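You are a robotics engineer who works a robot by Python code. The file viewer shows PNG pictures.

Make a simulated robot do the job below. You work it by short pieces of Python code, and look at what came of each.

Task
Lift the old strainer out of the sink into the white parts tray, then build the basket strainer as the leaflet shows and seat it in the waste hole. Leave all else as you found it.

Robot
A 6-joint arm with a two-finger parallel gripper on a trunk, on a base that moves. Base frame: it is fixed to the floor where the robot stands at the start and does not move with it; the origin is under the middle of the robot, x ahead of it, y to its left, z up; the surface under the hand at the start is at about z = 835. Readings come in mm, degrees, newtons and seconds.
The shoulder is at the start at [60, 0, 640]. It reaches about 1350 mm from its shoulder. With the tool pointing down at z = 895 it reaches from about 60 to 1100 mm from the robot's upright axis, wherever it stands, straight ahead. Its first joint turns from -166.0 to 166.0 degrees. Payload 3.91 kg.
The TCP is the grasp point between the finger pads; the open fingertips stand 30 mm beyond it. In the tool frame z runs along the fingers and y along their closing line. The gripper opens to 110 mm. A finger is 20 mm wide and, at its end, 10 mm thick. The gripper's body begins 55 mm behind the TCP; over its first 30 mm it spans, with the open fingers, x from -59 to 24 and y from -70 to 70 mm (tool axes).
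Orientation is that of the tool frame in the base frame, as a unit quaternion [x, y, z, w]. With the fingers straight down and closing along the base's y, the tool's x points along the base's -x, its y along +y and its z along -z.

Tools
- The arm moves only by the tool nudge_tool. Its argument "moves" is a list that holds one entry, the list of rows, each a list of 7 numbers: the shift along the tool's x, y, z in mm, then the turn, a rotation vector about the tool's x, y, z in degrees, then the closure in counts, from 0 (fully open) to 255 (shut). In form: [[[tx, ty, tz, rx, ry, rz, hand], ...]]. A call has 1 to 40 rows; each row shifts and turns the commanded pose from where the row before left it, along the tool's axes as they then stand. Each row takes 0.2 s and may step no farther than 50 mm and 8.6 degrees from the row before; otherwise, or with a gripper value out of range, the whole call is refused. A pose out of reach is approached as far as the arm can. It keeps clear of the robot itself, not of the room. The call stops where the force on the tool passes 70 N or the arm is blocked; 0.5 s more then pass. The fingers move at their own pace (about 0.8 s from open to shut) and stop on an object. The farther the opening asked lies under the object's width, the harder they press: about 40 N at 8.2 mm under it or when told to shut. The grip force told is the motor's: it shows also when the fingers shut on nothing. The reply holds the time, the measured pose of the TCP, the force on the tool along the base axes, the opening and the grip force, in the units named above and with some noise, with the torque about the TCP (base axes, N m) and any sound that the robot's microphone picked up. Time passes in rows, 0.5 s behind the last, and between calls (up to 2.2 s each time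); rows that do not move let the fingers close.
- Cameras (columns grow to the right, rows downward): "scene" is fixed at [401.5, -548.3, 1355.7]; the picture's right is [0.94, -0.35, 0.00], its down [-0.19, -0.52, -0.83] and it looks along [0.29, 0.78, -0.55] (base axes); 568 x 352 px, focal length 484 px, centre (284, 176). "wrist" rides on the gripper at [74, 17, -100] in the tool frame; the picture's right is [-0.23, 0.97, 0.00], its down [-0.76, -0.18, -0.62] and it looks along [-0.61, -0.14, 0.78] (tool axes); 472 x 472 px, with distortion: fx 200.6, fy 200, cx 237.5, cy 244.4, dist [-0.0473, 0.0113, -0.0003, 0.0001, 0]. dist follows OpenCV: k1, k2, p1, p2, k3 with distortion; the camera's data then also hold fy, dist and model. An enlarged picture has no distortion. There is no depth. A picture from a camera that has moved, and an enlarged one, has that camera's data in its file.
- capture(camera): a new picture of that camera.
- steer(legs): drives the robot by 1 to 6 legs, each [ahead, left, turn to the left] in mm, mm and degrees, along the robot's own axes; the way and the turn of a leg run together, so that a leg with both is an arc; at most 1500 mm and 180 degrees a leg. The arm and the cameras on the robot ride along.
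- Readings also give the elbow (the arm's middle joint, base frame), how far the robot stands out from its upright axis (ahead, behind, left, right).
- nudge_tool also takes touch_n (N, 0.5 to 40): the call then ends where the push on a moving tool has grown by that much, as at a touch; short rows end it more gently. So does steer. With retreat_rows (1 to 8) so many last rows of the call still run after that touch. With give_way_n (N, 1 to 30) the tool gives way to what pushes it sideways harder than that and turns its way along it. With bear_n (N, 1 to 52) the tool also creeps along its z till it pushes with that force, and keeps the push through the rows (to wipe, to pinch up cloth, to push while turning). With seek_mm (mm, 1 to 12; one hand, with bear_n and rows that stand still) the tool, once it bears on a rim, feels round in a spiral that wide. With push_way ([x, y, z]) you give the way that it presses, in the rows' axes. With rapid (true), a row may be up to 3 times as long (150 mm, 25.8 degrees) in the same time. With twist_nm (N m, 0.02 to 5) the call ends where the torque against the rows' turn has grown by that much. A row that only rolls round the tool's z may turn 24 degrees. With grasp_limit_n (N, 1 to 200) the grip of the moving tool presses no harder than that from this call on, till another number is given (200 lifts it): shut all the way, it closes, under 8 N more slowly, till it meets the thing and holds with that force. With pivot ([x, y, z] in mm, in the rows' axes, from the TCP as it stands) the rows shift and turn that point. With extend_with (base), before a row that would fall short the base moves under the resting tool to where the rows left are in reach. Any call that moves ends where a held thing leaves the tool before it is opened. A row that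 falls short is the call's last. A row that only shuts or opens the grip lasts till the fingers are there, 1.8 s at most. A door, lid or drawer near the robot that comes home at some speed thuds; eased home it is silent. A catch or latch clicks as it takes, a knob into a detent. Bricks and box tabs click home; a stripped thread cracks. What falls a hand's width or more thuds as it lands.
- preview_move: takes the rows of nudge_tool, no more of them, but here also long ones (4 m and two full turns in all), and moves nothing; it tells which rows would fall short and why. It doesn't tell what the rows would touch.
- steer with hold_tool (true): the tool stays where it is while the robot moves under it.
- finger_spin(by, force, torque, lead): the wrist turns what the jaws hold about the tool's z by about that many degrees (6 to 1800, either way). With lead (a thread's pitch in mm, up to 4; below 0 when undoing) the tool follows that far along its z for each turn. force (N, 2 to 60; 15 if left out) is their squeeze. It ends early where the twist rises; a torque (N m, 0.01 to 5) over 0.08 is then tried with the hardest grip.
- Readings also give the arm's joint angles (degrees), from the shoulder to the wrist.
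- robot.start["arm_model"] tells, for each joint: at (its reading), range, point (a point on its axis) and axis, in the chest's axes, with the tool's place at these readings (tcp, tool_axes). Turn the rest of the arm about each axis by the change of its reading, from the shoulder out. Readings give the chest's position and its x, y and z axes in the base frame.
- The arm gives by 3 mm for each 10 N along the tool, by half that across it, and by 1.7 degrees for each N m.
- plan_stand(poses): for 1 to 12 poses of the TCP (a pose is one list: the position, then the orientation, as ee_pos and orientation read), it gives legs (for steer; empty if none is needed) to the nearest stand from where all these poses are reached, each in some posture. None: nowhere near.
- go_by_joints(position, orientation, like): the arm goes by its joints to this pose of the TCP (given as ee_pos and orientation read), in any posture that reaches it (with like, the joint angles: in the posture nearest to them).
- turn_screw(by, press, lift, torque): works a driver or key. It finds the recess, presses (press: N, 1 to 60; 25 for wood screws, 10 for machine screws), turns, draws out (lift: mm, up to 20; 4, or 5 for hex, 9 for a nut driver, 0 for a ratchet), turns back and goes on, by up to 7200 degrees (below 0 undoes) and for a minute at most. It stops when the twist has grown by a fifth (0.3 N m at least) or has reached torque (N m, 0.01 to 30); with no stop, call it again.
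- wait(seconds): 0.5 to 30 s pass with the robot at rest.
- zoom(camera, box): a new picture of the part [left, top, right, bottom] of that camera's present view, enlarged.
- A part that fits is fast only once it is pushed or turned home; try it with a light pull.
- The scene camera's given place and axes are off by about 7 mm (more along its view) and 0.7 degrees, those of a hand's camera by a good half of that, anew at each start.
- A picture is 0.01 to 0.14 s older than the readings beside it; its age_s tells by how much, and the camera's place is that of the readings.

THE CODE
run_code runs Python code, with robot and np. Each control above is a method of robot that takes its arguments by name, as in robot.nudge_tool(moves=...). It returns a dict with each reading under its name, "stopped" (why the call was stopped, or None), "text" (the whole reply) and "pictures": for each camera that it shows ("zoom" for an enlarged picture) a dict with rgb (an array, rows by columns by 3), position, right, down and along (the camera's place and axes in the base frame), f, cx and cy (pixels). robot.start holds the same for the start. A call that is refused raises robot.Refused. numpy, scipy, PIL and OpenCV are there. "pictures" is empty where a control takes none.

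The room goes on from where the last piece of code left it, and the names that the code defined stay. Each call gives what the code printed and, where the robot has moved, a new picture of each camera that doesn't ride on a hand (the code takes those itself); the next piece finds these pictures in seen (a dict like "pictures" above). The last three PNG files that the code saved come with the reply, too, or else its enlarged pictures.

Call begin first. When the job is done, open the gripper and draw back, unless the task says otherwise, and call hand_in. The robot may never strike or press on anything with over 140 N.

Request:
begin()

```text
The code runs in /workdir/runs/start0.
clock: 0.0
ee_pos: [640.6, -10.1, 1052.9]
orientation: [0.0, 1.0, 0.0, -0.001]
ft_force: [-1.2, 0.2, 0.4]
torque: [0.03, 0.0, 0.01]
finger_gap: 110.2
gripper_force: 0.1
joint angles: [1.0, -1.7, 0.0, 93.7, 0.0, 87.9, -1.0]
elbow: [90.1, 1.6, 1236.7]
robot x, y, heading: [-0.5, -0.0, -0.1]
stands out: [755.0, 305.0, 305.0, 305.0]
chest position: [62.6, -0.4, 638.3]
chest axes: [[1.0, 0.0, -0.0029], [0.0, 1.0, 0.0], [0.0029, 0.0, 1.0]]
at 0 s; pictures: scene
```

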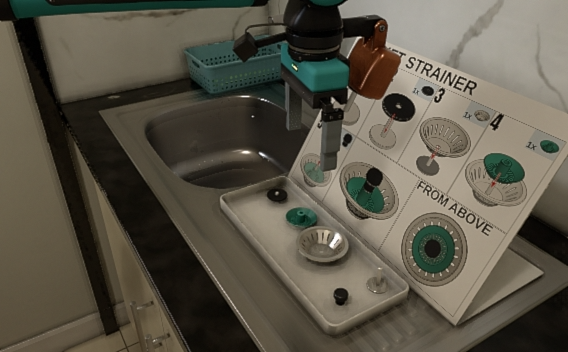

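```python
from PIL import Image
print(robot.start.keys())
print(robot.start['arm_model'])
print(robot.start['text'])
def save(p,name,s=1):
    im=Image.fromarray(np.asarray(p['rgb']).astype(np.uint8))
    if s!=1: im=im.resize((int(im.width*s),int(im.height*s)),Image.LANCZOS)
    im.save(name)
r=robot.capture(camera='wrist')
print({k:v for k,v in r['pictures']['wrist'].items() if k!='rgb'})
save(r['pictures']['wrist'],'w.png',2)
z=robot.zoom(camera='scene',box=[290,30,568,330])
print({k:(v if k!='rgb' else v.shape) for k,v in z['pictures']['zoom'].items()})
save(z['pictures']['zoom'],'z1.png')
z=robot.zoom(camera='scene',box=[210,160,420,340])
save(z['pictures']['zoom'],'z2.png')
```

```text
dict_keys(['stopped', 'text', 'clock', 'ee_pos', 'orientation', 'ft_force', 'torque', 'finger_gap', 'gripper_force', 'joint angles', 'elbow', 'robot x, y, heading', 'stands out', 'chest position', 'chest axes', 'pictures', 'arm_model'])
{'at': [0.97, -1.67, 0.0, 93.66, 0.0, 87.9, -0.97], 'range': [[-164.0, 164.0], [-84.0, 118.0], [0.0, 0.0], [2.0, 147.0], [-164.0, 164.0], [-115.0, 115.0], [-172.0, 172.0]], 'point': [[-1.4, 0.0, -149.3], [-1.9, 0.0, 0.7], [-7.6, 0.1, 178.4], [25.3, -0.5, 594.7], [201.8, -3.4, 635.3], [573.6, -9.7, 623.5], [574.0, -9.8, 553.5]], 'axis': [[0.0029, 0.0, -1.0], [0.0169, 0.9999, 0.0], [0.0, 0.0, 0.0], [0.0169, 0.9999, 0.0], [0.9994, -0.0169, -0.0317], [0.0169, 0.9999, 0.0], [0.0049, -0.0001, -1.0]], 'slides': [False, False, False, False, False, False, False], 'tcp': [574.6, -9.8, 418.5], 'tool_axes': [[-1.0, 0.0, -0.0049], [0.0, 1.0, -0.0001], [0.0049, -0.0001, -1.0]]}
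clock: 0.0
ee_pos: [640.6, -10.1, 1052.9]
orientation: [0.0, 1.0, 0.0, -0.001]
ft_force: [-1.2, 0.2, 0.4]
torque: [0.03, 0.0, 0.01]
finger_gap: 110.2
gripper_force: 0.1
joint angles: [1.0, -1.7, 0.0, 93.7, 0.0, 87.9, -1.0]
elbow: [90.1, 1.6, 1236.7]
robot x, y, heading: [-0.5, -0.0, -0.1]
stands out: [755.0, 305.0, 305.0, 305.0]
chest position: [62.6, -0.4, 638.3]
chest axes: [[1.0, 0.0, -0.0029], [0.0, 1.0, 0.0], [0.0029, 0.0, 1.0]]
{'position': array([ 566.9,    7.3, 1154.1]), 'right': array([ 0.2277,  0.9737, -0.0012]), 'down': array([ 0.7622, -0.1775,  0.6225]), 'along': array([ 0.606 , -0.1426, -0.7826]), 'f': 200.6, 'cx': 237.5, 'cy': 244.4, 'fy': 200.0, 'dist': array([-0.0473,  0.0113, -0.0003,  0.0001,  0.    ]), 'model': 'radial', 'age_s': 0.026}
{'position': array([ 401.5, -548.3, 1355.7]), 'right': array([ 0.9373, -0.3486,  0.    ]), 'down': array([-0.1921, -0.5166, -0.8344]), 'along': array([ 0.2908,  0.7821, -0.5512]), 'f': 567.4, 'cx': 234.8, 'cy': 171.3, 'age_s': 0.041, 'rgb': (352, 568, 3)}
at 0 s; pictures: w.png, z1.png, z2.png
```

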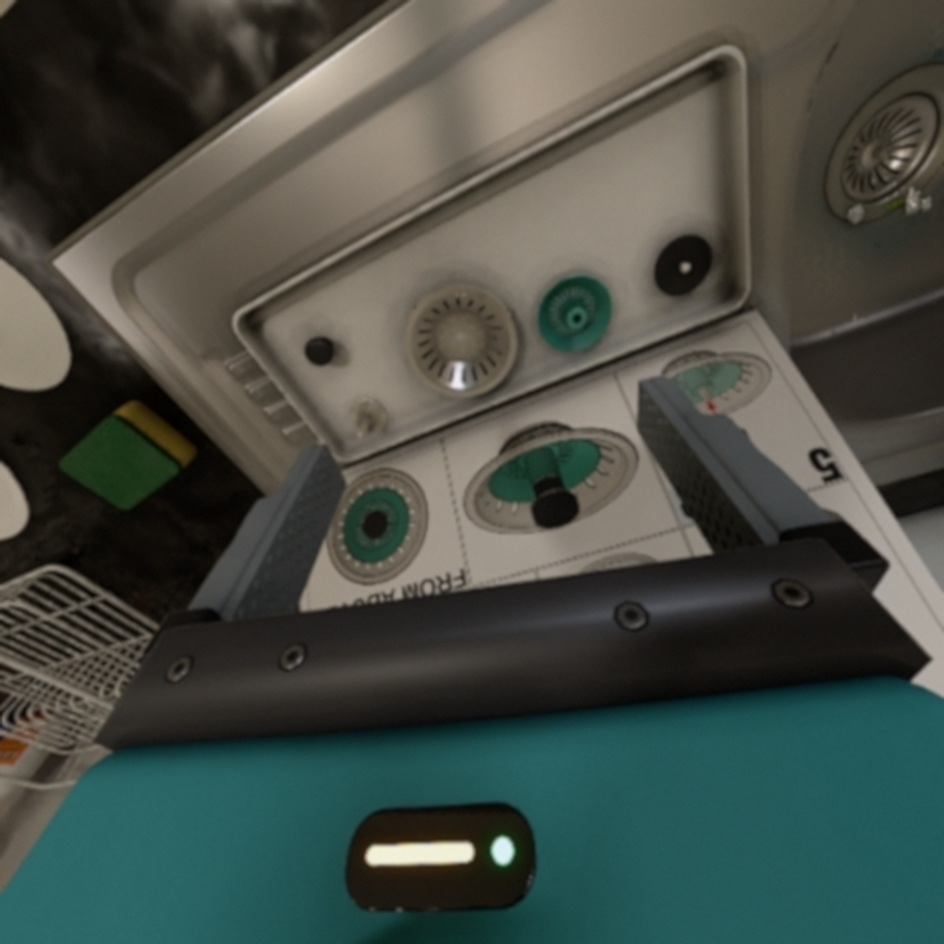

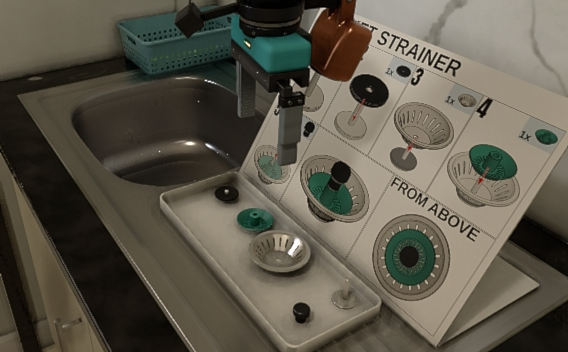

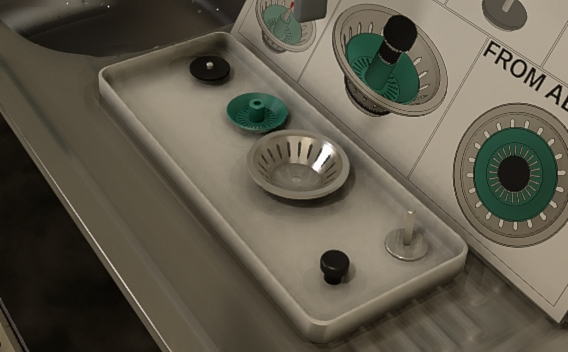

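```python
def zs(cam,box,name,s=2):
    z=robot.zoom(camera=cam,box=box)['pictures']['zoom']
    save(z,name,s); return z
zs('scene',[340,60,480,200],'z1.png')
zs('scene',[440,90,568,220],'z2.png')
zs('scene',[290,130,480,300],'z3.png')
```

```text
at 0 s; pictures: z1.png, z2.png, z3.png
```

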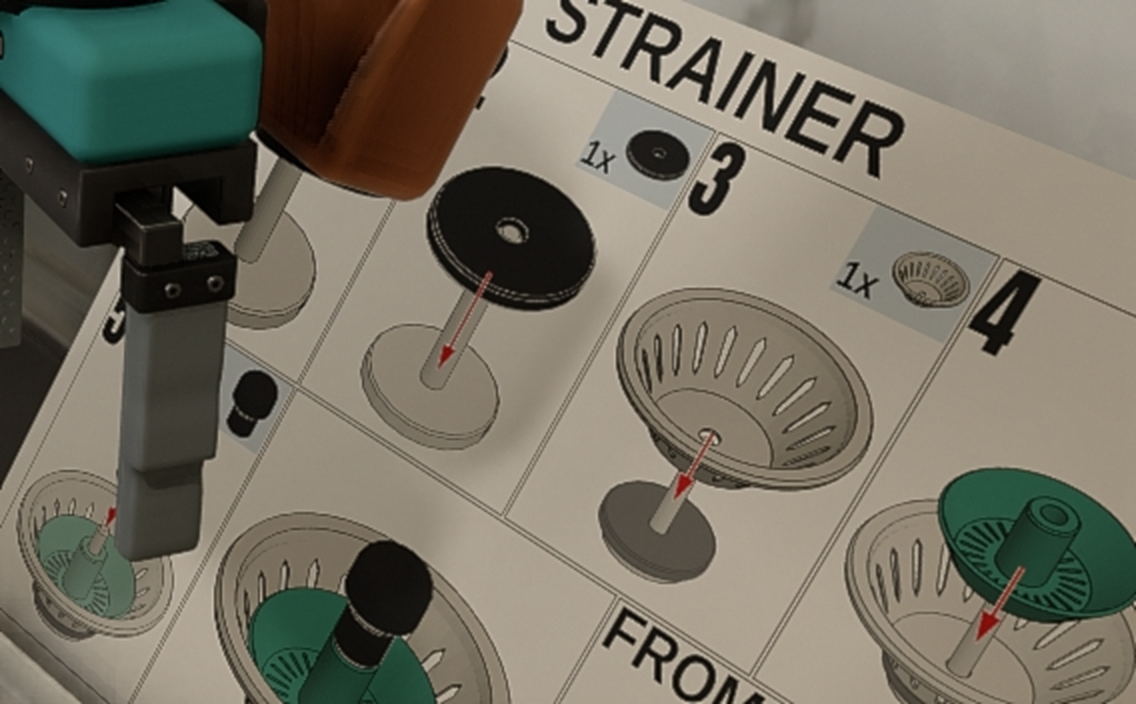

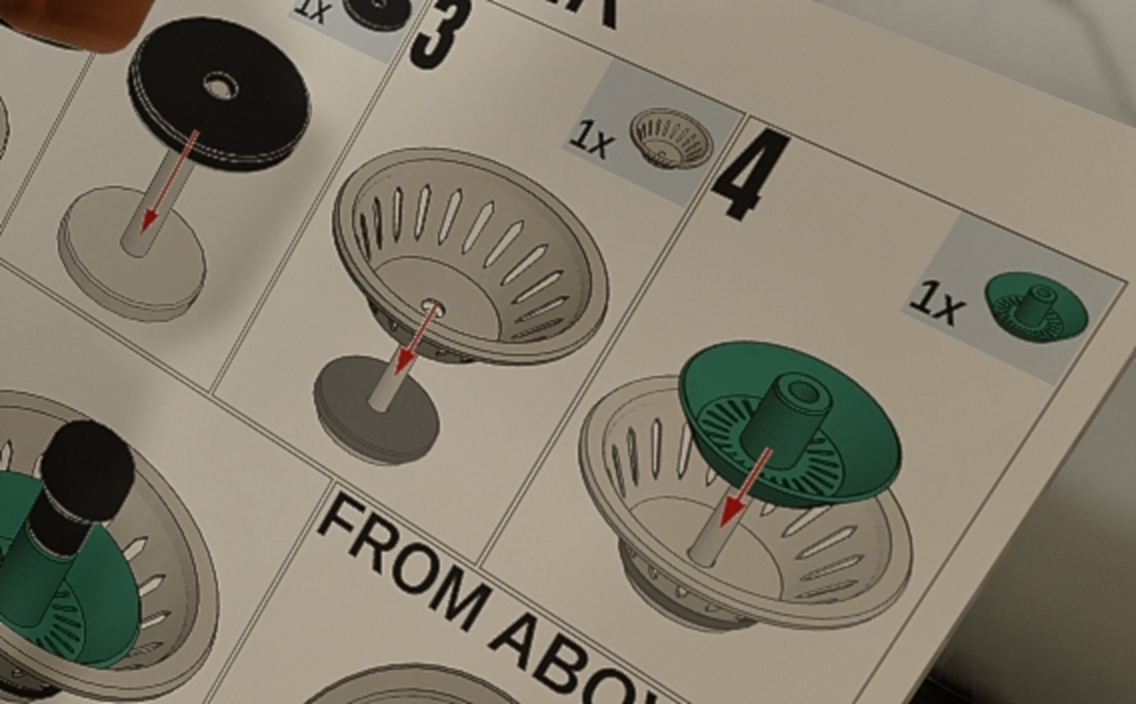

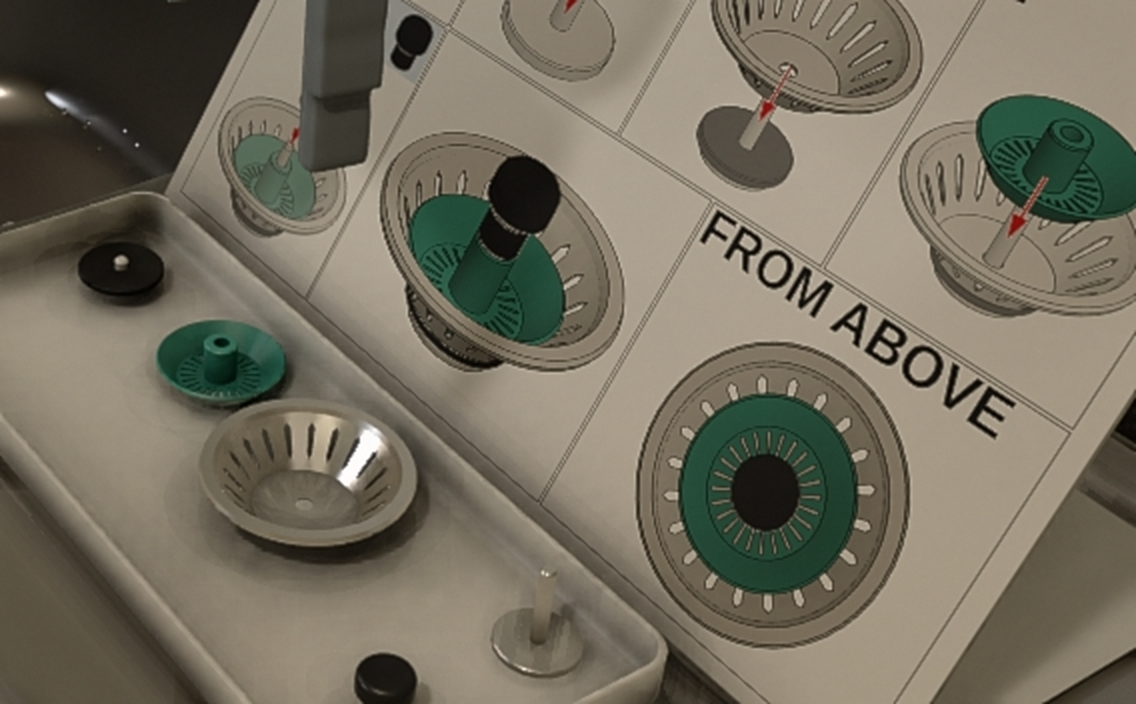

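```python
import cv2
from scipy.spatial.transform import Rotation as Rot
np.set_printoptions(precision=2,suppress=True,linewidth=150)
S={'r':robot.start,'hand':0}
def upd(r):
    if 'ee_pos' in r: S['r']=r
    return r
def P(): return np.array(S['r']['ee_pos'],float)
def Rm(): return Rot.from_quat(S['r']['orientation']).as_matrix()
def Rdown(yaw=0,tilt=None):
    R0=np.array([[-1,0,0],[0,1,0],[0,0,-1.]])
    return Rot.from_euler('z',yaw,degrees=True).as_matrix()@R0
def brief(r):
    R=Rot.from_quat(r['orientation']).as_matrix()
    print('t',r['clock'],'p',r['ee_pos'],'z',np.round(R[:,2],3),'yaw',round(float(np.degrees(np.arctan2(-R[0,1],R[1,1]))),1),'F',r['ft_force'],'T',r['torque'],'gap',r['finger_gap'],'gf',r['gripper_force'],'stop',r['stopped'])
    for l in r['text'].split('\n'):
        if not any(l.startswith(k) for k in ['clock','ee_pos','orientation','ft_force','torque','finger_gap','gripper_force','joint angles','elbow','robot x','stands out','chest']): 
            if l.strip(): print('   |',l)
def rows_to(p0,R0,p1,R1,hand,step=30,astep=6):
    d=np.array(p1,float)-p0
    rv=Rot.from_matrix(R0.T@R1).as_rotvec()
    n=max(1,int(np.ceil(np.linalg.norm(d)/step)),int(np.ceil(np.degrees(np.linalg.norm(rv))/astep)))
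    rows=[];R=R0.copy()
    for i in range(n):
        t=R.T@(d/n)
        rows.append([*map(float,t),*map(float,np.degrees(rv/n)),int(hand)])
        R=R@Rot.from_rotvec(rv/n).as_matrix()
    return rows
def nudge(rows,**kw):
    r=upd(robot.nudge_tool(moves=[rows],**kw)); S['hand']=rows[-1][6]; return r
def goto(p,R=None,hand=None,step=30,astep=6,quiet=False,**kw):
    if hand is None: hand=S['hand']
    if R is None: R=Rm()
    rows=rows_to(P(),Rm(),p,R,hand,step,astep)
    while rows:
        r=nudge(rows[:40],**kw); rows=rows[40:]
        if r['stopped']: break
    if not quiet: brief(r)
    return r
def ray(pic,u,v):
    if 'dist' in pic and pic.get('dist') is not None:
        K=np.array([[pic['f'],0,pic['cx']],[0,pic.get('fy',pic['f']),pic['cy']],[0,0,1.]])
        x,y=cv2.undistortPointsIter(np.array([[[u,v]]],float),K,np.array(pic['dist'],float),None,None,(3,100,1e-9))[0,0]
    else: x,y=(u-pic['cx'])/pic['f'],(v-pic['cy'])/pic['f']
    d=x*np.array(pic['right'])+y*np.array(pic['down'])+np.array(pic['along'])
    return np.array(pic['position'],float),d/np.linalg.norm(d)
def onz(pic,u,v,z):
    o,d=ray(pic,u,v); return o+d*(z-o[2])/d[2]
def proj(pic,X):
    X=np.atleast_2d(X)-np.array(pic['position'])
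    c=X@np.array([pic['right'],pic['down'],pic['along']]).T
    x=c[:,0]/c[:,2];y=c[:,1]/c[:,2]
    if pic.get('dist') is not None:
        k1,k2,p1,p2,k3=pic['dist'];r2=x*x+y*y;f=1+k1*r2+k2*r2**2+k3*r2**3
        x,y=x*f+2*p1*x*y+p2*(r2+2*x*x),y*f+p1*(r2+2*y*y)+2*p2*x*y
    return np.c_[x*pic['f']+pic['cx'],y*pic.get('fy',pic['f'])+pic['cy']]
def tri(obs):
    A=np.zeros((3,3));b=np.zeros(3)
    rs=[ray(*o) for o in obs]
    for o,d in rs:
        M=np.eye(3)-np.outer(d,d);A+=M;b+=M@o
    X=np.linalg.solve(A,b)
    return X,[round(float(np.linalg.norm(np.cross(X-o,d))),2) for o,d in rs]
w0=r['pictures']['wrist']; s0=robot.start['pictures']['scene']
for n,a,b in [('knob',(319/2,350/2),(341,293)),('seal',(685/2,267/2),(277,193)),('green',(576/2,317/2),(301,211)),('postfoot',(367/2,415/2),(376,285)),('basket hole',(461/2,338/2),(321,251))]:
    print(n,tri([(w0,*a),(s0,*b)]))
for uv in [(735,45),(235,315),(340,465),(750,305)]: print(onz(w0,uv[0]/2,uv[1]/2,855))
print('drain',[onz(w0,440,75,z) for z in (700,680,660)])
```

```text
knob (array([ 641.52, -133.68,  848.97]), [1.19, 1.19])
seal (array([647.44, 143.12, 833.7 ]), [2.63, 2.63])
green (array([661.46,  60.66, 847.51]), [2.31, 2.31])
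postfoot (array([ 706.28, -124.56,  834.29]), [3.88, 3.88])
basket hole (array([661.67, -26.85, 830.62]), [3.2, 3.2])
[541.76 151.38 855.  ]
[ 602.95 -179.18  855.  ]
[ 743.34 -161.13  855.  ]
[679.72 181.53 855.  ]
drain [array([624.46, 363.09, 700.  ]), array([626.99, 378.76, 680.  ]), array([629.53, 394.43, 660.  ])]
at 0 s; pictures: none, as the robot has not moved
```

```python
goto([560,150,1080],Rdown(0))
r=goto([540,330,1080],Rdown(0))
print(r['pictures'].keys())
w1=robot.capture(camera='wrist')['pictures']['wrist']; save(w1,'w.png',2)
zs('scene',[290,30,440,200],'z1.png')
zs('scene',[130,0,430,200],'z2.png')
```

```text
t 2.9 p [560.1, 150.3, 1081.6] z [-0.  0. -1.] yaw -0.0 F [1.0, -0.3, -0.8] T [0.02, -0.02, 0.01] gap 110.2 gf 0.0 stop None
   | joints allow a turn about the tool's z of: [150.0, -180.0]
t 4.9 p [539.2, 329.7, 1081.3] z [-0. -0. -1.] yaw 0.0 F [0.0, 0.0, 0.1] T [0.02, -0.02, -0.04] gap 110.2 gf 0.1 stop None
   | joints allow a turn about the tool's z of: [130.0, -200.0]
dict_keys([])
at 5 s; pictures: scene, w.png, z1.png, z2.png
```

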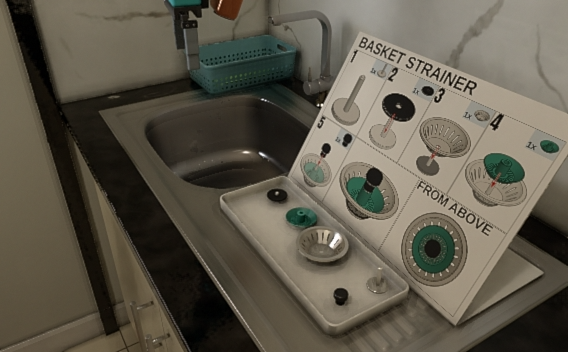

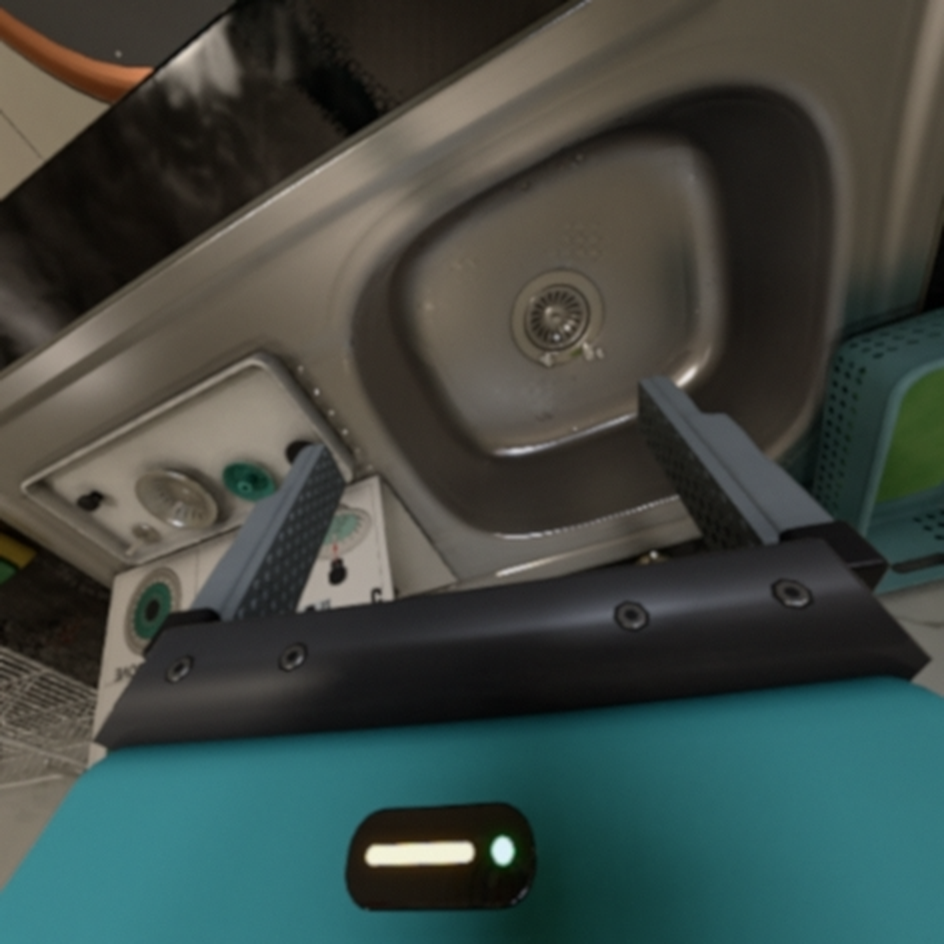

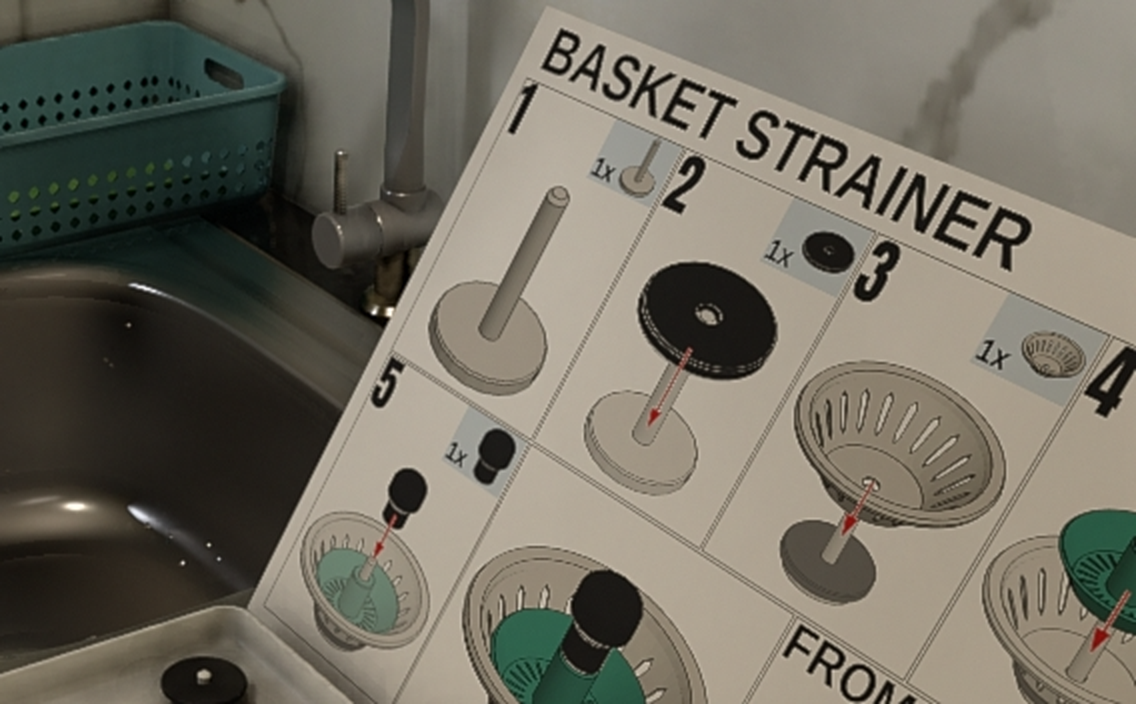

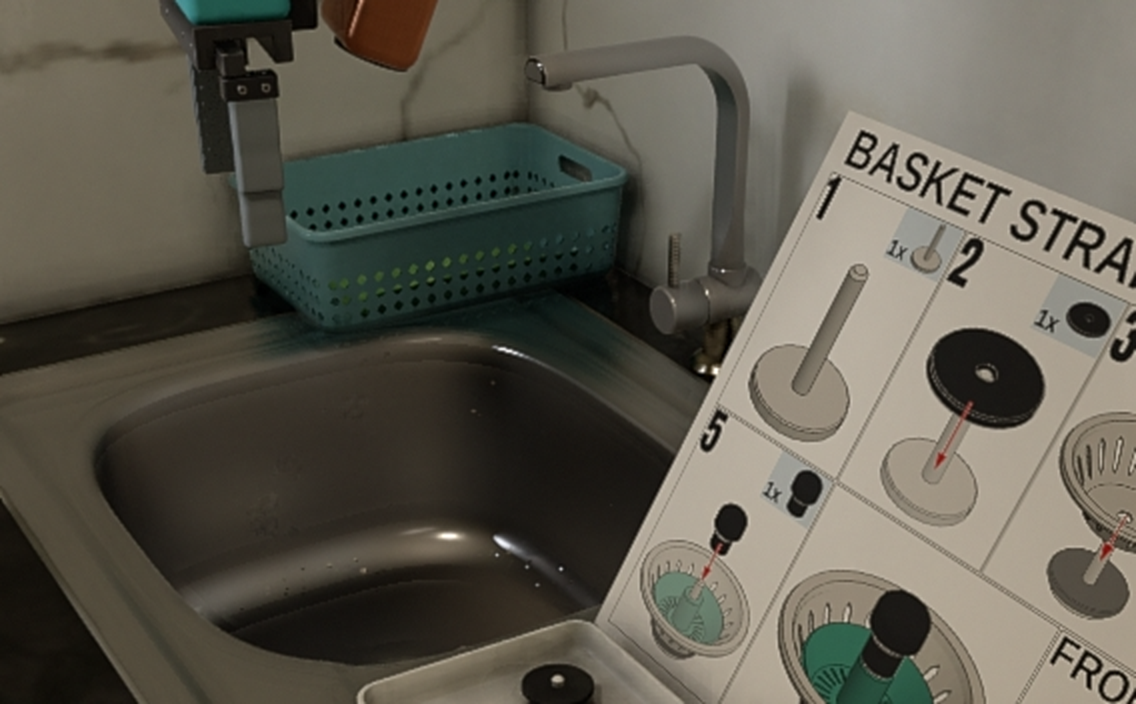

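```python
s1=seen['scene']
print('drain',tri([(w0,880/2,153/2),(w1,556/2,315/2)]))
print('tap base',onz(s1,317,106,835))
for z in (1040,1060,1080,1100,1120): print('tip',onz(s1,272,21,z))
print('leaflet bottom',onz(s1,289,177,835),onz(s1,456,324,835))
print('sink rim',[onz(w1,u/2,v/2,835) for u,v in [(352,330),(400,230),(600,135),(745,88),(835,200),(820,400),(600,520),(480,530),(400,440)]])
zs('wrist',[240,120,320,200],'z1.png')
zs('scene',[290,130,370,200],'z2.png')
```

```text
drain (array([633.09, 415.62, 632.56]), [2.62, 2.62])
tap base [864.31 459.52 835.  ]
tip [ 767.65  515.66 1040.  ]
tip [ 744.46  448.25 1060.  ]
tip [ 721.26  380.85 1080.  ]
tip [ 698.06  313.45 1100.  ]
tip [ 674.87  246.04 1120.  ]
leaflet bottom [684.1  183.82 835.  ] [ 766.5 -225.5  835. ]
sink rim [array([542.47, 221.18, 835.  ]), array([483.04, 285.  , 835.  ]), array([461.18, 431.23, 835.  ]), array([457.81, 521.34, 835.  ]), array([533.03, 594.85, 835.  ]), array([701.45, 629.42, 835.  ]), array([811.89, 415.59, 835.  ]), array([795.89, 274.51, 835.  ]), array([654.8 , 224.02, 835.  ])]
at 5 s; pictures: z1.png, z2.png
```

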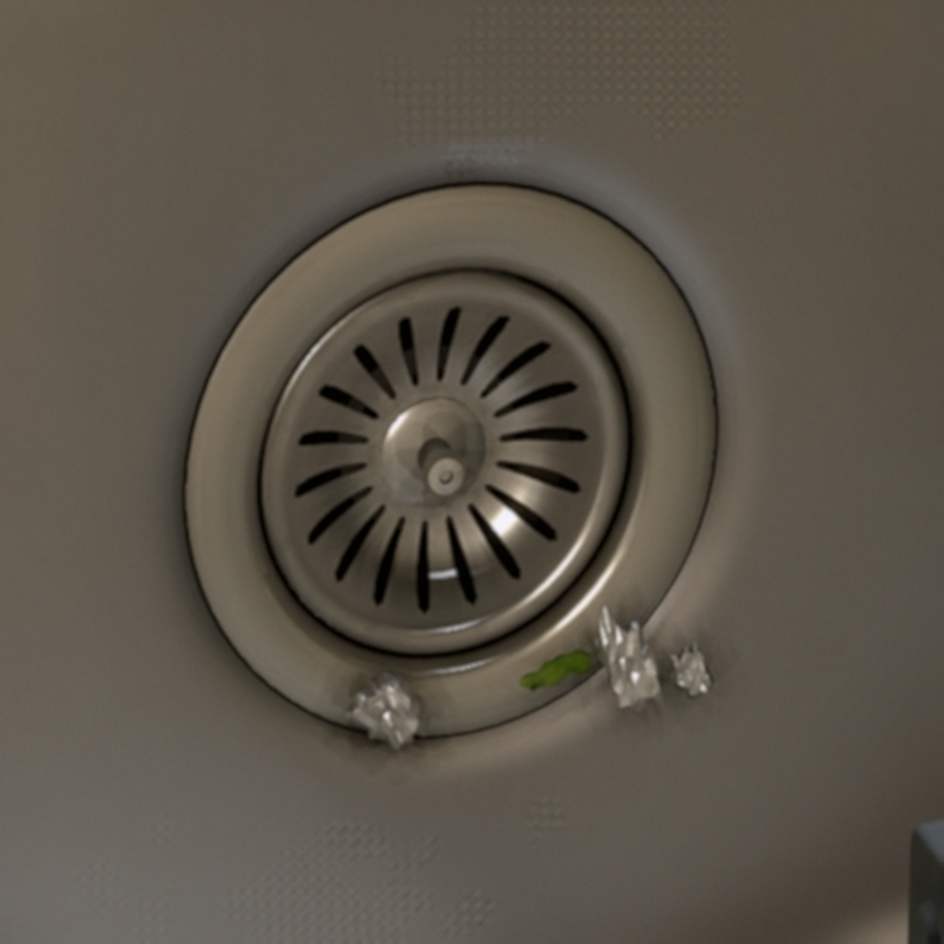

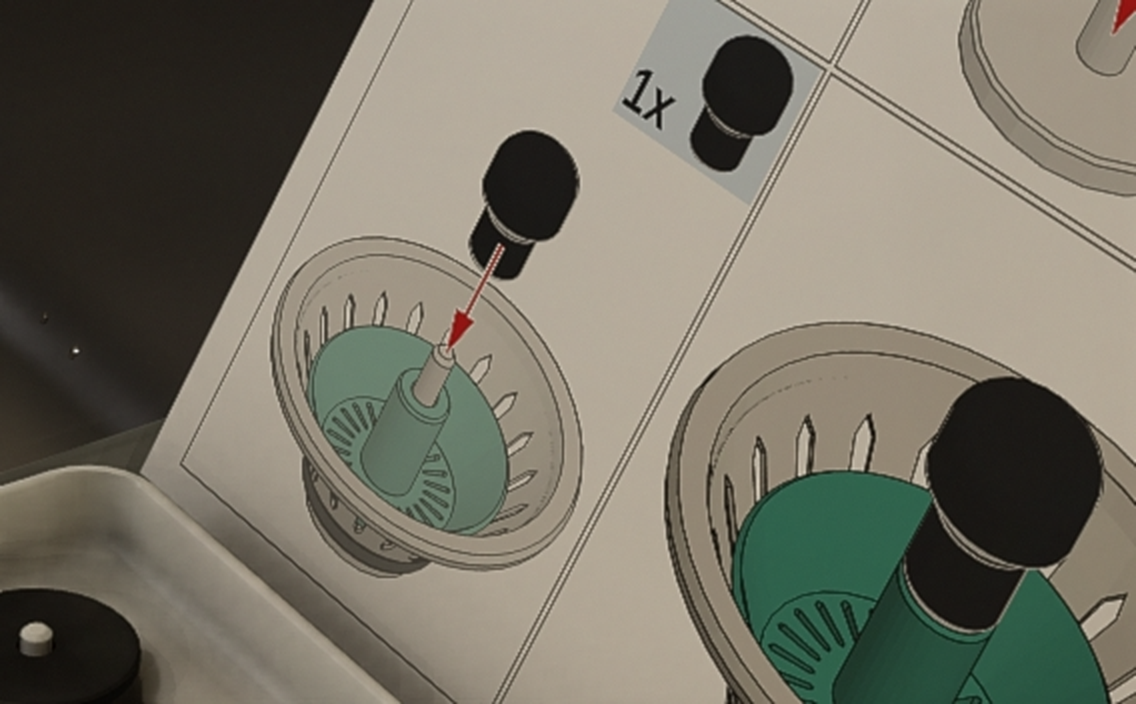

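```python
def ony(pic,u,v,y):
    o,d=ray(pic,u,v); return o+d*(y-o[1])/d[1]
p0=np.array([640.6,-10.1,1052.9])
for uv in [(350,85),(380,97),(400,55),(385,20),(350,20),(235,45),(250,30)]:
    print(uv,[ (ony(s0,*uv,y)-p0).round(0) for y in (-40,-10,20)])
print(tri([(s0,290,129),(s0,290,129.01)])[0] if False else '')
# bottom corner of the orange part in both pictures
p1=P()
s1b=dict(s1); s1b['position']=np.array(s1['position'])-p1+p0
print(tri([(s0,382,97),(s1b,232,19)])[0]-p0)
print(tri([(s0,350,86),(s1b,214,11)])[0]-p0)
print(proj(s0,[p0+[0,-60,-30],p0+[0,60,-30]]),proj(s1,[p1+[0,-60,-30],p1+[0,60,-30]]))
im=Image.fromarray(s0['rgb']).crop((200,0,430,190)).resize((1150,950),Image.LANCZOS); im.save('z1.png')
```

```text
(350, 85) [array([ 39., -30.,  62.]), array([55.,  0., 48.]), array([72., 30., 33.])]
(380, 97) [array([ 85., -30.,  38.]), array([104.,   0.,  23.]), array([123.,  30.,   7.])]
(400, 55) [array([107., -30.,  93.]), array([127.,   0.,  80.]), array([148.,  30.,  68.])]
(385, 20) [array([ 79., -30., 139.]), array([ 98.,   0., 129.]), array([117.,  30., 120.])]
(350, 20) [array([ 32., -30., 144.]), array([ 48.,   0., 134.]), array([ 64.,  30., 125.])]
(235, 45) [array([-107.,  -30.,  130.]), array([-100.,    0.,  120.]), array([-92.,  30., 110.])]
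(250, 30) [array([-90., -30., 145.]), array([-81.,   0., 135.]), array([-72.,  30., 126.])]

[ 77.78 -42.9   40.89]
[55.91  2.66 43.36]
[[328.28 164.21]
 [294.45 124.16]] [[194.94  64.72]
 [182.33  43.97]]
at 5 s; pictures: z1.png
```

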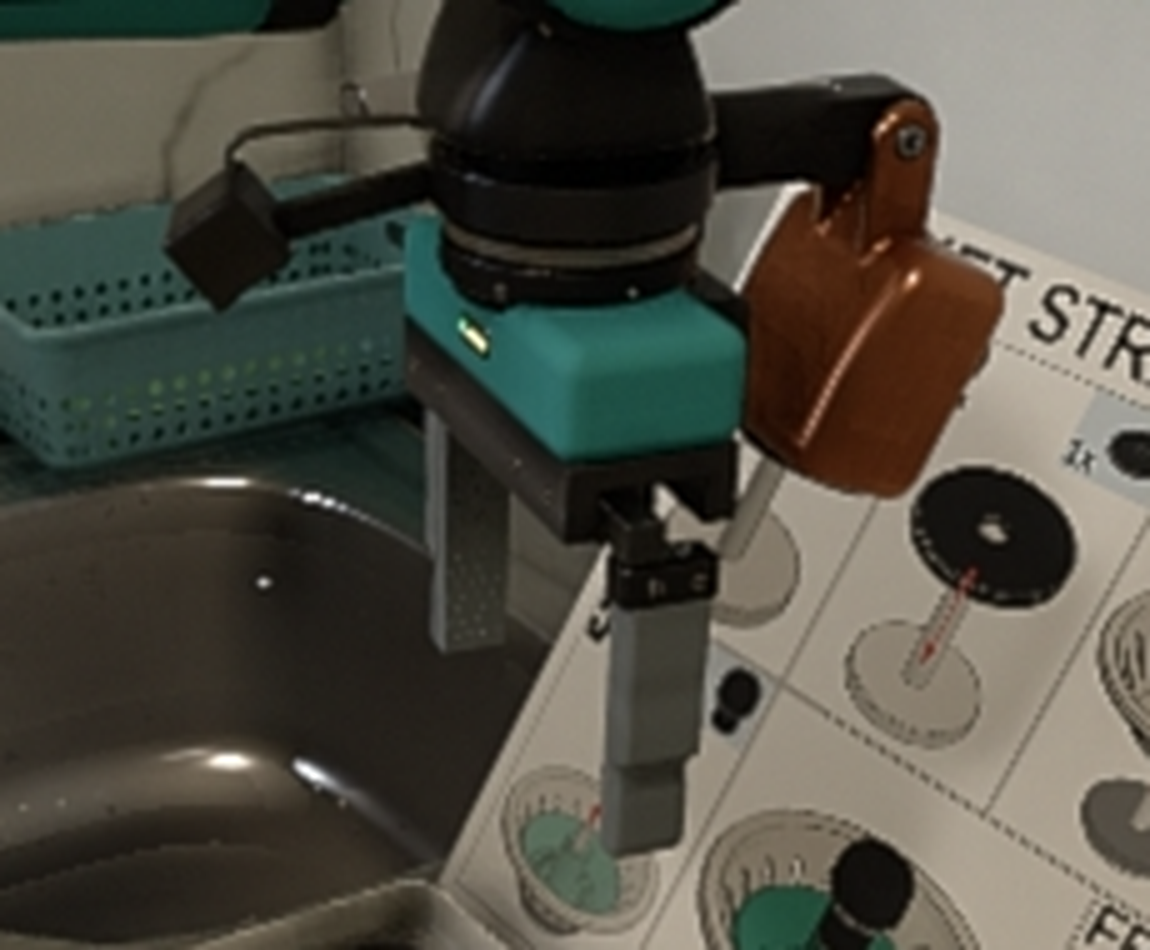

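```python
A,_=tri([(w0,825/2,465/2),(s1,321,123)]);B,_2=tri([(w0,375/2,523/2),(s1,433,248)])
print(A,_,B,_2)
b0=np.array([684.1,183.8,835]);b1=np.array([766.5,-225.5,835]);e=(b0-b1)/np.linalg.norm(b0-b1);nn=np.array([e[1],-e[0],0])
for X in (A,B): print((X-b0)@nn,X[2]-835)
r=goto([560,400,960],Rdown(10))
r=goto([580,405,840],Rdown(10))
w2=robot.capture(camera='wrist')['pictures']['wrist']; save(w2,'w.png',2)
def zat(X,half=25,name=None,cam='wrist',s=2):
    w=robot.capture(camera=cam)['pictures'][cam]
    u,v=proj(w,X)[0]
    H,W=w['rgb'].shape[:2]
    hx=half*W/H
    u=min(max(u,hx),W-hx);v=min(max(v,half),H-half)
    z=robot.zoom(camera=cam,box=[int(round(u-hx)),int(round(v-half)),int(round(u+hx)),int(round(v+half))])
    zz=z['pictures']['zoom']; zz['tp']=P().copy(); zz['tR']=Rm().copy()
    if name: save(zz,name,s)
    return zz
z2=zat([633,415,640],45,'z1.png')
print({k:v for k,v in z2.items() if k!='rgb'})
```

```text
[758.4  197.89 938.35] [6.75, 6.75] [ 783.86 -136.02  891.91] [3.11, 3.11]
75.61851990079387 103.35394754909896
34.67532905916253 56.91093389839989
t 6.3 p [560.4, 400.4, 960.1] z [ 0. -0. -1.] yaw 9.9 F [0.1, 0.2, -0.1] T [-0.02, -0.02, 0.05] gap 110.2 gf 0.0 stop None
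   | joints allow a turn about the tool's z of: [140.0, -200.0]
t 7.9 p [579.9, 405.0, 840.2] z [ 0.    0.01 -1.  ] yaw 10.3 F [-0.1, 0.9, -0.8] T [0.0, 0.02, 0.02] gap 110.2 gf 0.1 stop None
   | joints allow a turn about the tool's z of: [140.0, -200.0]
{'position': array([503.8, 409.9, 940.3]), 'right': array([0.05, 1.  , 0.01]), 'down': array([ 0.78, -0.04,  0.62]), 'along': array([ 0.62, -0.02, -0.78]), 'f': 1032.4, 'cx': 207.1, 'cy': 525.4, 'age_s': 0.028, 'tp': array([579.9, 405. , 840.2]), 'tR': array([[-0.98, -0.18,  0.  ],
       [-0.18,  0.98,  0.01],
       [-0.  ,  0.01, -1.  ]])}
at 8 s; pictures: scene, w.png, z1.png
```

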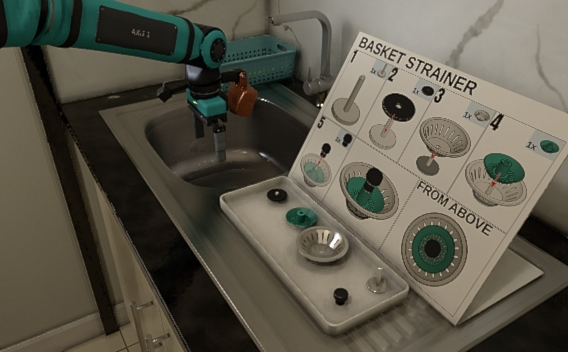

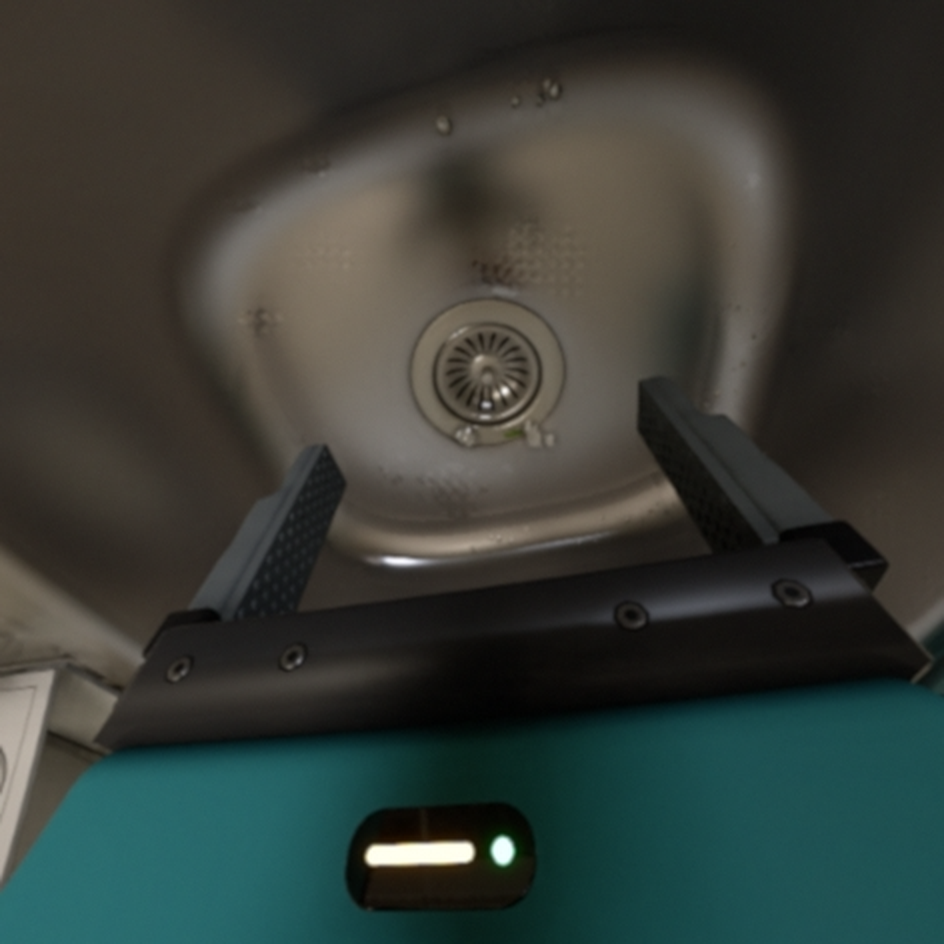

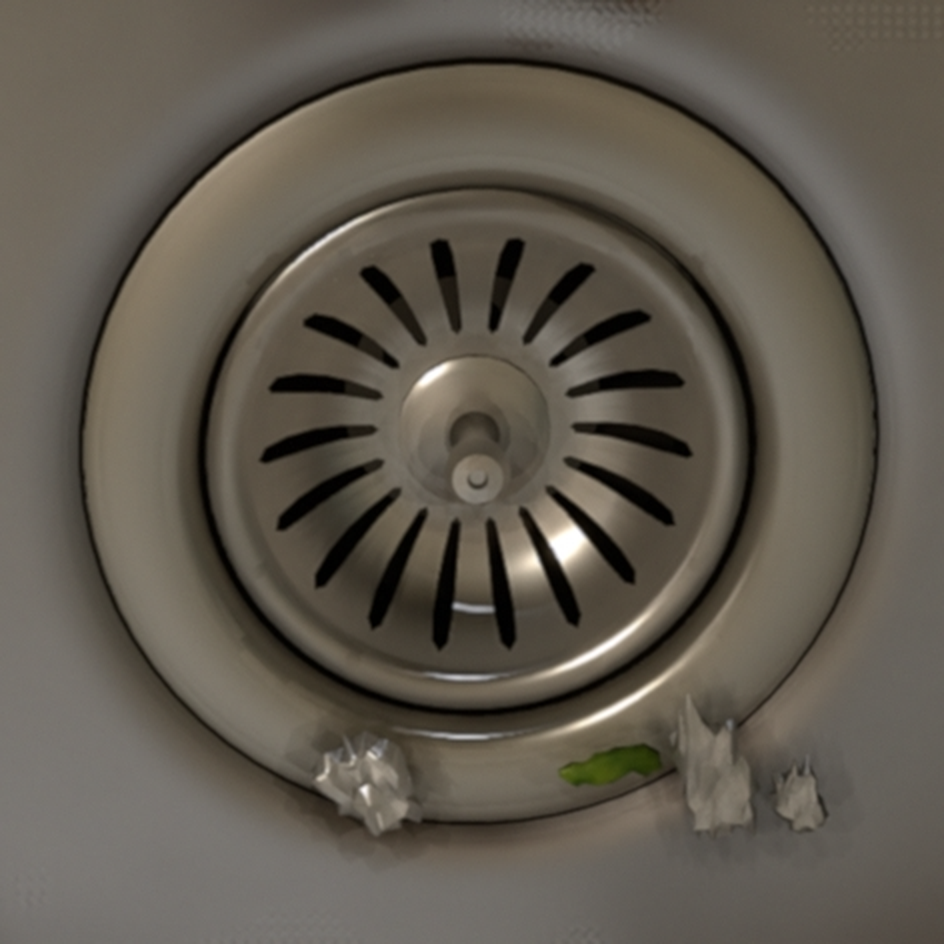

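```python
for i in range(3):
    r=robot.capture(camera='wrist'); w=r['pictures']['wrist']; print(list(r.keys()) if i==0 else '',w['position'],np.round(w['along'],4).tolist(),np.round(w['right'],4).tolist())
def sheet(pics,name,cols=3,size=472):
    rows=(len(pics)+cols-1)//cols
    im=Image.new('RGB',(cols*size,rows*size))
    for i,p in enumerate(pics):
        a=Image.fromarray(np.asarray(p['rgb']).astype(np.uint8))
        if a.width!=size: a=a.resize((size,int(a.height*size/a.width)),Image.LANCZOS)
        im.paste(a,((i%cols)*size,(i//cols)*size))
    im.save(name)
D=np.array([630,415,645.])
V=[]
for p,yaw in [([625,415,770],10),([625,415,770],70),([630,415,770],-50),([630,415,770],-110),([630,415,730],-50),([630,415,730],10)]:
    r=goto(p,Rdown(yaw),astep=8)
    if r['stopped']: break
    upd(robot.wait(seconds=0.5))
    V.append(zat(D,48))
sheet(V,'z1.png')
```

```text
['stopped', 'text', 'taken', 'pictures'] [503.8 409.9 940.3] [0.6244, -0.0249, -0.7807] [0.049, 0.9988, 0.0073]
 [503.8 409.9 940.3] [0.6244, -0.0249, -0.7807] [0.049, 0.9988, 0.0073]
 [503.8 409.9 940.3] [0.6244, -0.0249, -0.7807] [0.049, 0.9988, 0.0073]
t 8.9 p [623.6, 416.5, 769.7] z [ 0.  0. -1.] yaw 9.9 F [0.2, 1.1, 0.6] T [0.01, 0.0, -0.01] gap 110.2 gf 0.1 stop None
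   | joints allow a turn about the tool's z of: [140.0, -200.0]
t 11.6 p [626.5, 414.9, 770.3] z [ 0.   -0.01 -1.  ] yaw 69.9 F [-0.7, -0.4, 0.1] T [-0.02, 0.03, -0.02] gap 110.2 gf 0.1 stop None
   | joints allow a turn about the tool's z of: [200.0, -130.0]
t 15.6 p [632.1, 416.5, 769.1] z [-0.   -0.01 -1.  ] yaw -49.8 F [0.1, -0.1, -0.1] T [0.01, 0.02, -0.01] gap 110.2 gf 0.1 stop None
   | joints allow a turn about the tool's z of: [80.0, -250.0]
t 18.3 p [628.0, 413.0, 769.8] z [-0.    0.01 -1.  ] yaw -110.2 F [-0.2, 0.3, -0.8] T [0.01, -0.06, -0.02] gap 110.2 gf 0.0 stop None
   | joints allow a turn about the tool's z of: [20.0, -310.0]
t 21.0 p [631.2, 414.5, 731.6] z [-0.   -0.01 -1.  ] yaw -49.8 F [0.0, 0.4, -0.5] T [0.0, 0.04, -0.01] gap 110.2 gf 0.0 stop None
   | joints allow a turn about the tool's z of: [80.0, -250.0]
t 23.6 p [628.8, 416.6, 729.6] z [ 0.  0. -1.] yaw 10.1 F [-0.1, 0.1, -0.2] T [-0.03, 0.02, 0.04] gap 110.2 gf 0.1 stop None
   | joints allow a turn about the tool's z of: [140.0, -190.0]
at 24 s; pictures: scene, z1.png
```

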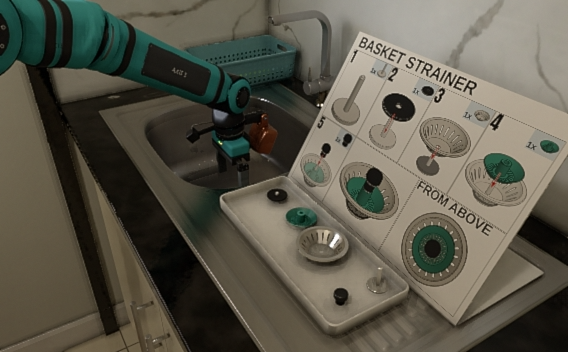

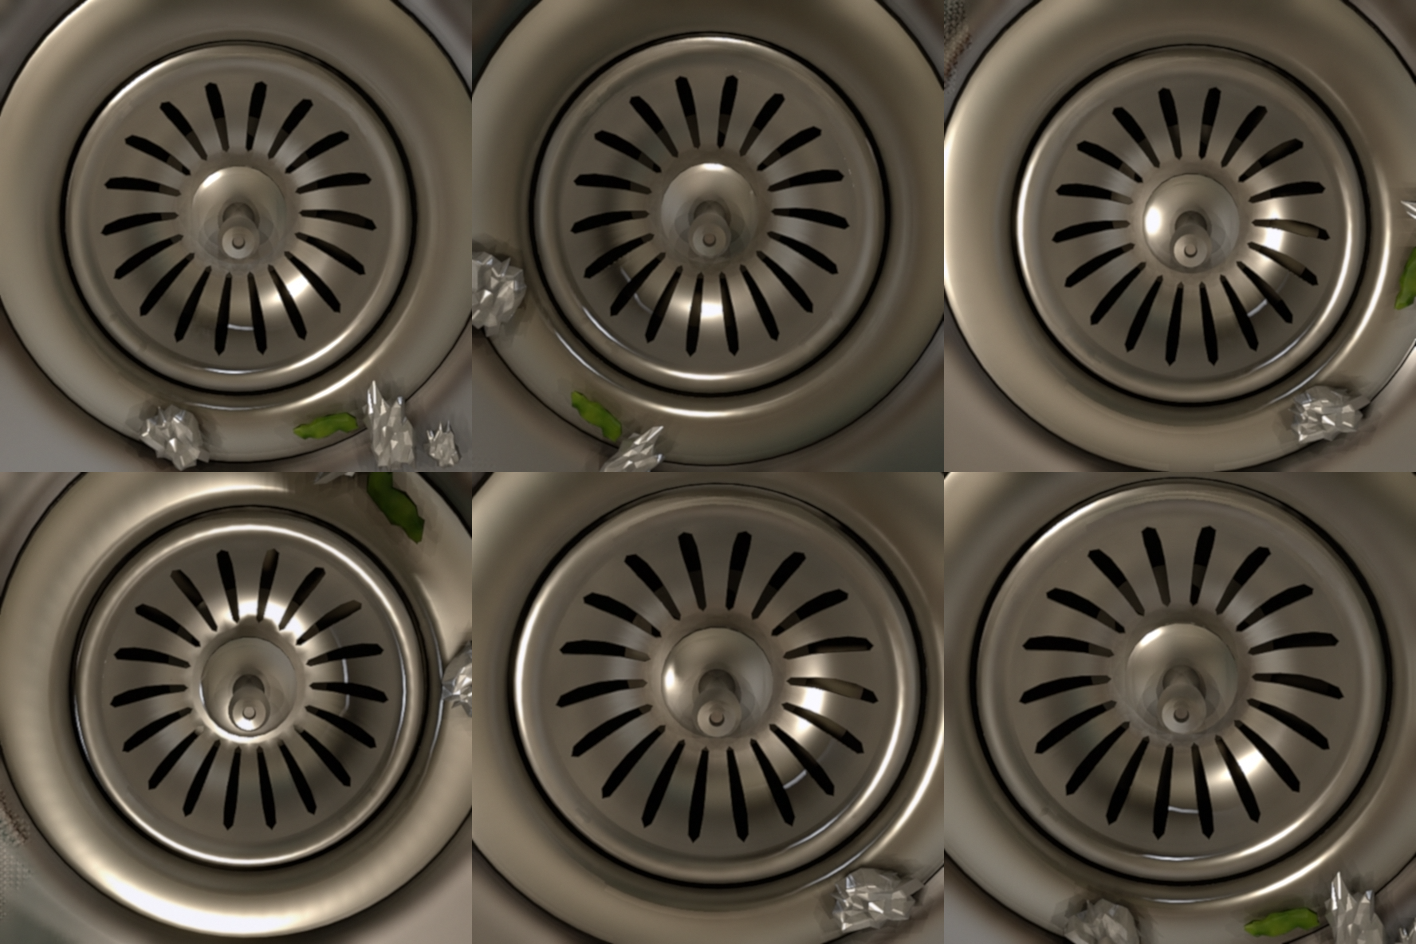

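```python
px=[(238,242),(709-472,240),(1190-944,250),(249,712-472),(716-472,719-472),(1181-944,716-472)]
print(tri([(v,*p) for v,p in zip(V,px)]))
def Rt(yaw,rx=0,ry=0): return Rdown(yaw)@Rot.from_rotvec([rx,ry,0],degrees=True).as_matrix()
for rx,ry in [(22,0),(-22,0),(0,-20)]:
    R=Rt(10,rx,ry); print(R[:,2])
    p=D-R[:,2]*105
    r=goto(p,R,astep=6)
    if r['stopped']: break
    upd(robot.wait(seconds=0.5))
    V.append(zat(D,48))
goto([630,415,750],Rdown(10))
sheet(V[6:],'z1.png')
```

```text
(array([631.48, 414.65, 645.29]), [1.62, 1.37, 1.19, 1.78, 0.58, 0.61])
[ 0.07 -0.37 -0.93]
t 25.4 p [622.4, 453.0, 741.7] z [ 0.07 -0.37 -0.93] yaw 9.9 F [-0.9, 0.3, -0.2] T [-0.02, 0.0, -0.02] gap 110.2 gf 0.1 stop None
   | joints allow a turn about the tool's z of: [130.0, -210.0]
[-0.07  0.37 -0.93]
t 28.1 p [638.8, 375.9, 742.8] z [-0.07  0.37 -0.93] yaw 9.9 F [0.4, 0.7, -0.3] T [0.0, -0.01, 0.02] gap 110.2 gf 0.2 stop None
   | joints allow a turn about the tool's z of: [170.0, -170.0]
[ 0.34  0.06 -0.94]
t 30.1 p [594.5, 409.8, 743.3] z [ 0.34  0.06 -0.94] yaw 10.0 F [1.8, -0.2, 0.7] T [0.04, 0.17, 0.13] gap 110.2 gf 0.1 stop None
   | joints allow a turn about the tool's z of: [130.0, -210.0]
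t 32.0 p [628.0, 412.5, 751.8] z [ 0.01  0.   -1.  ] yaw 10.2 F [0.7, 0.0, 0.2] T [0.0, 0.01, 0.03] gap 110.2 gf 0.0 stop None
   | joints allow a turn about the tool's z of: [140.0, -190.0]
at 32 s; pictures: scene, z1.png
```

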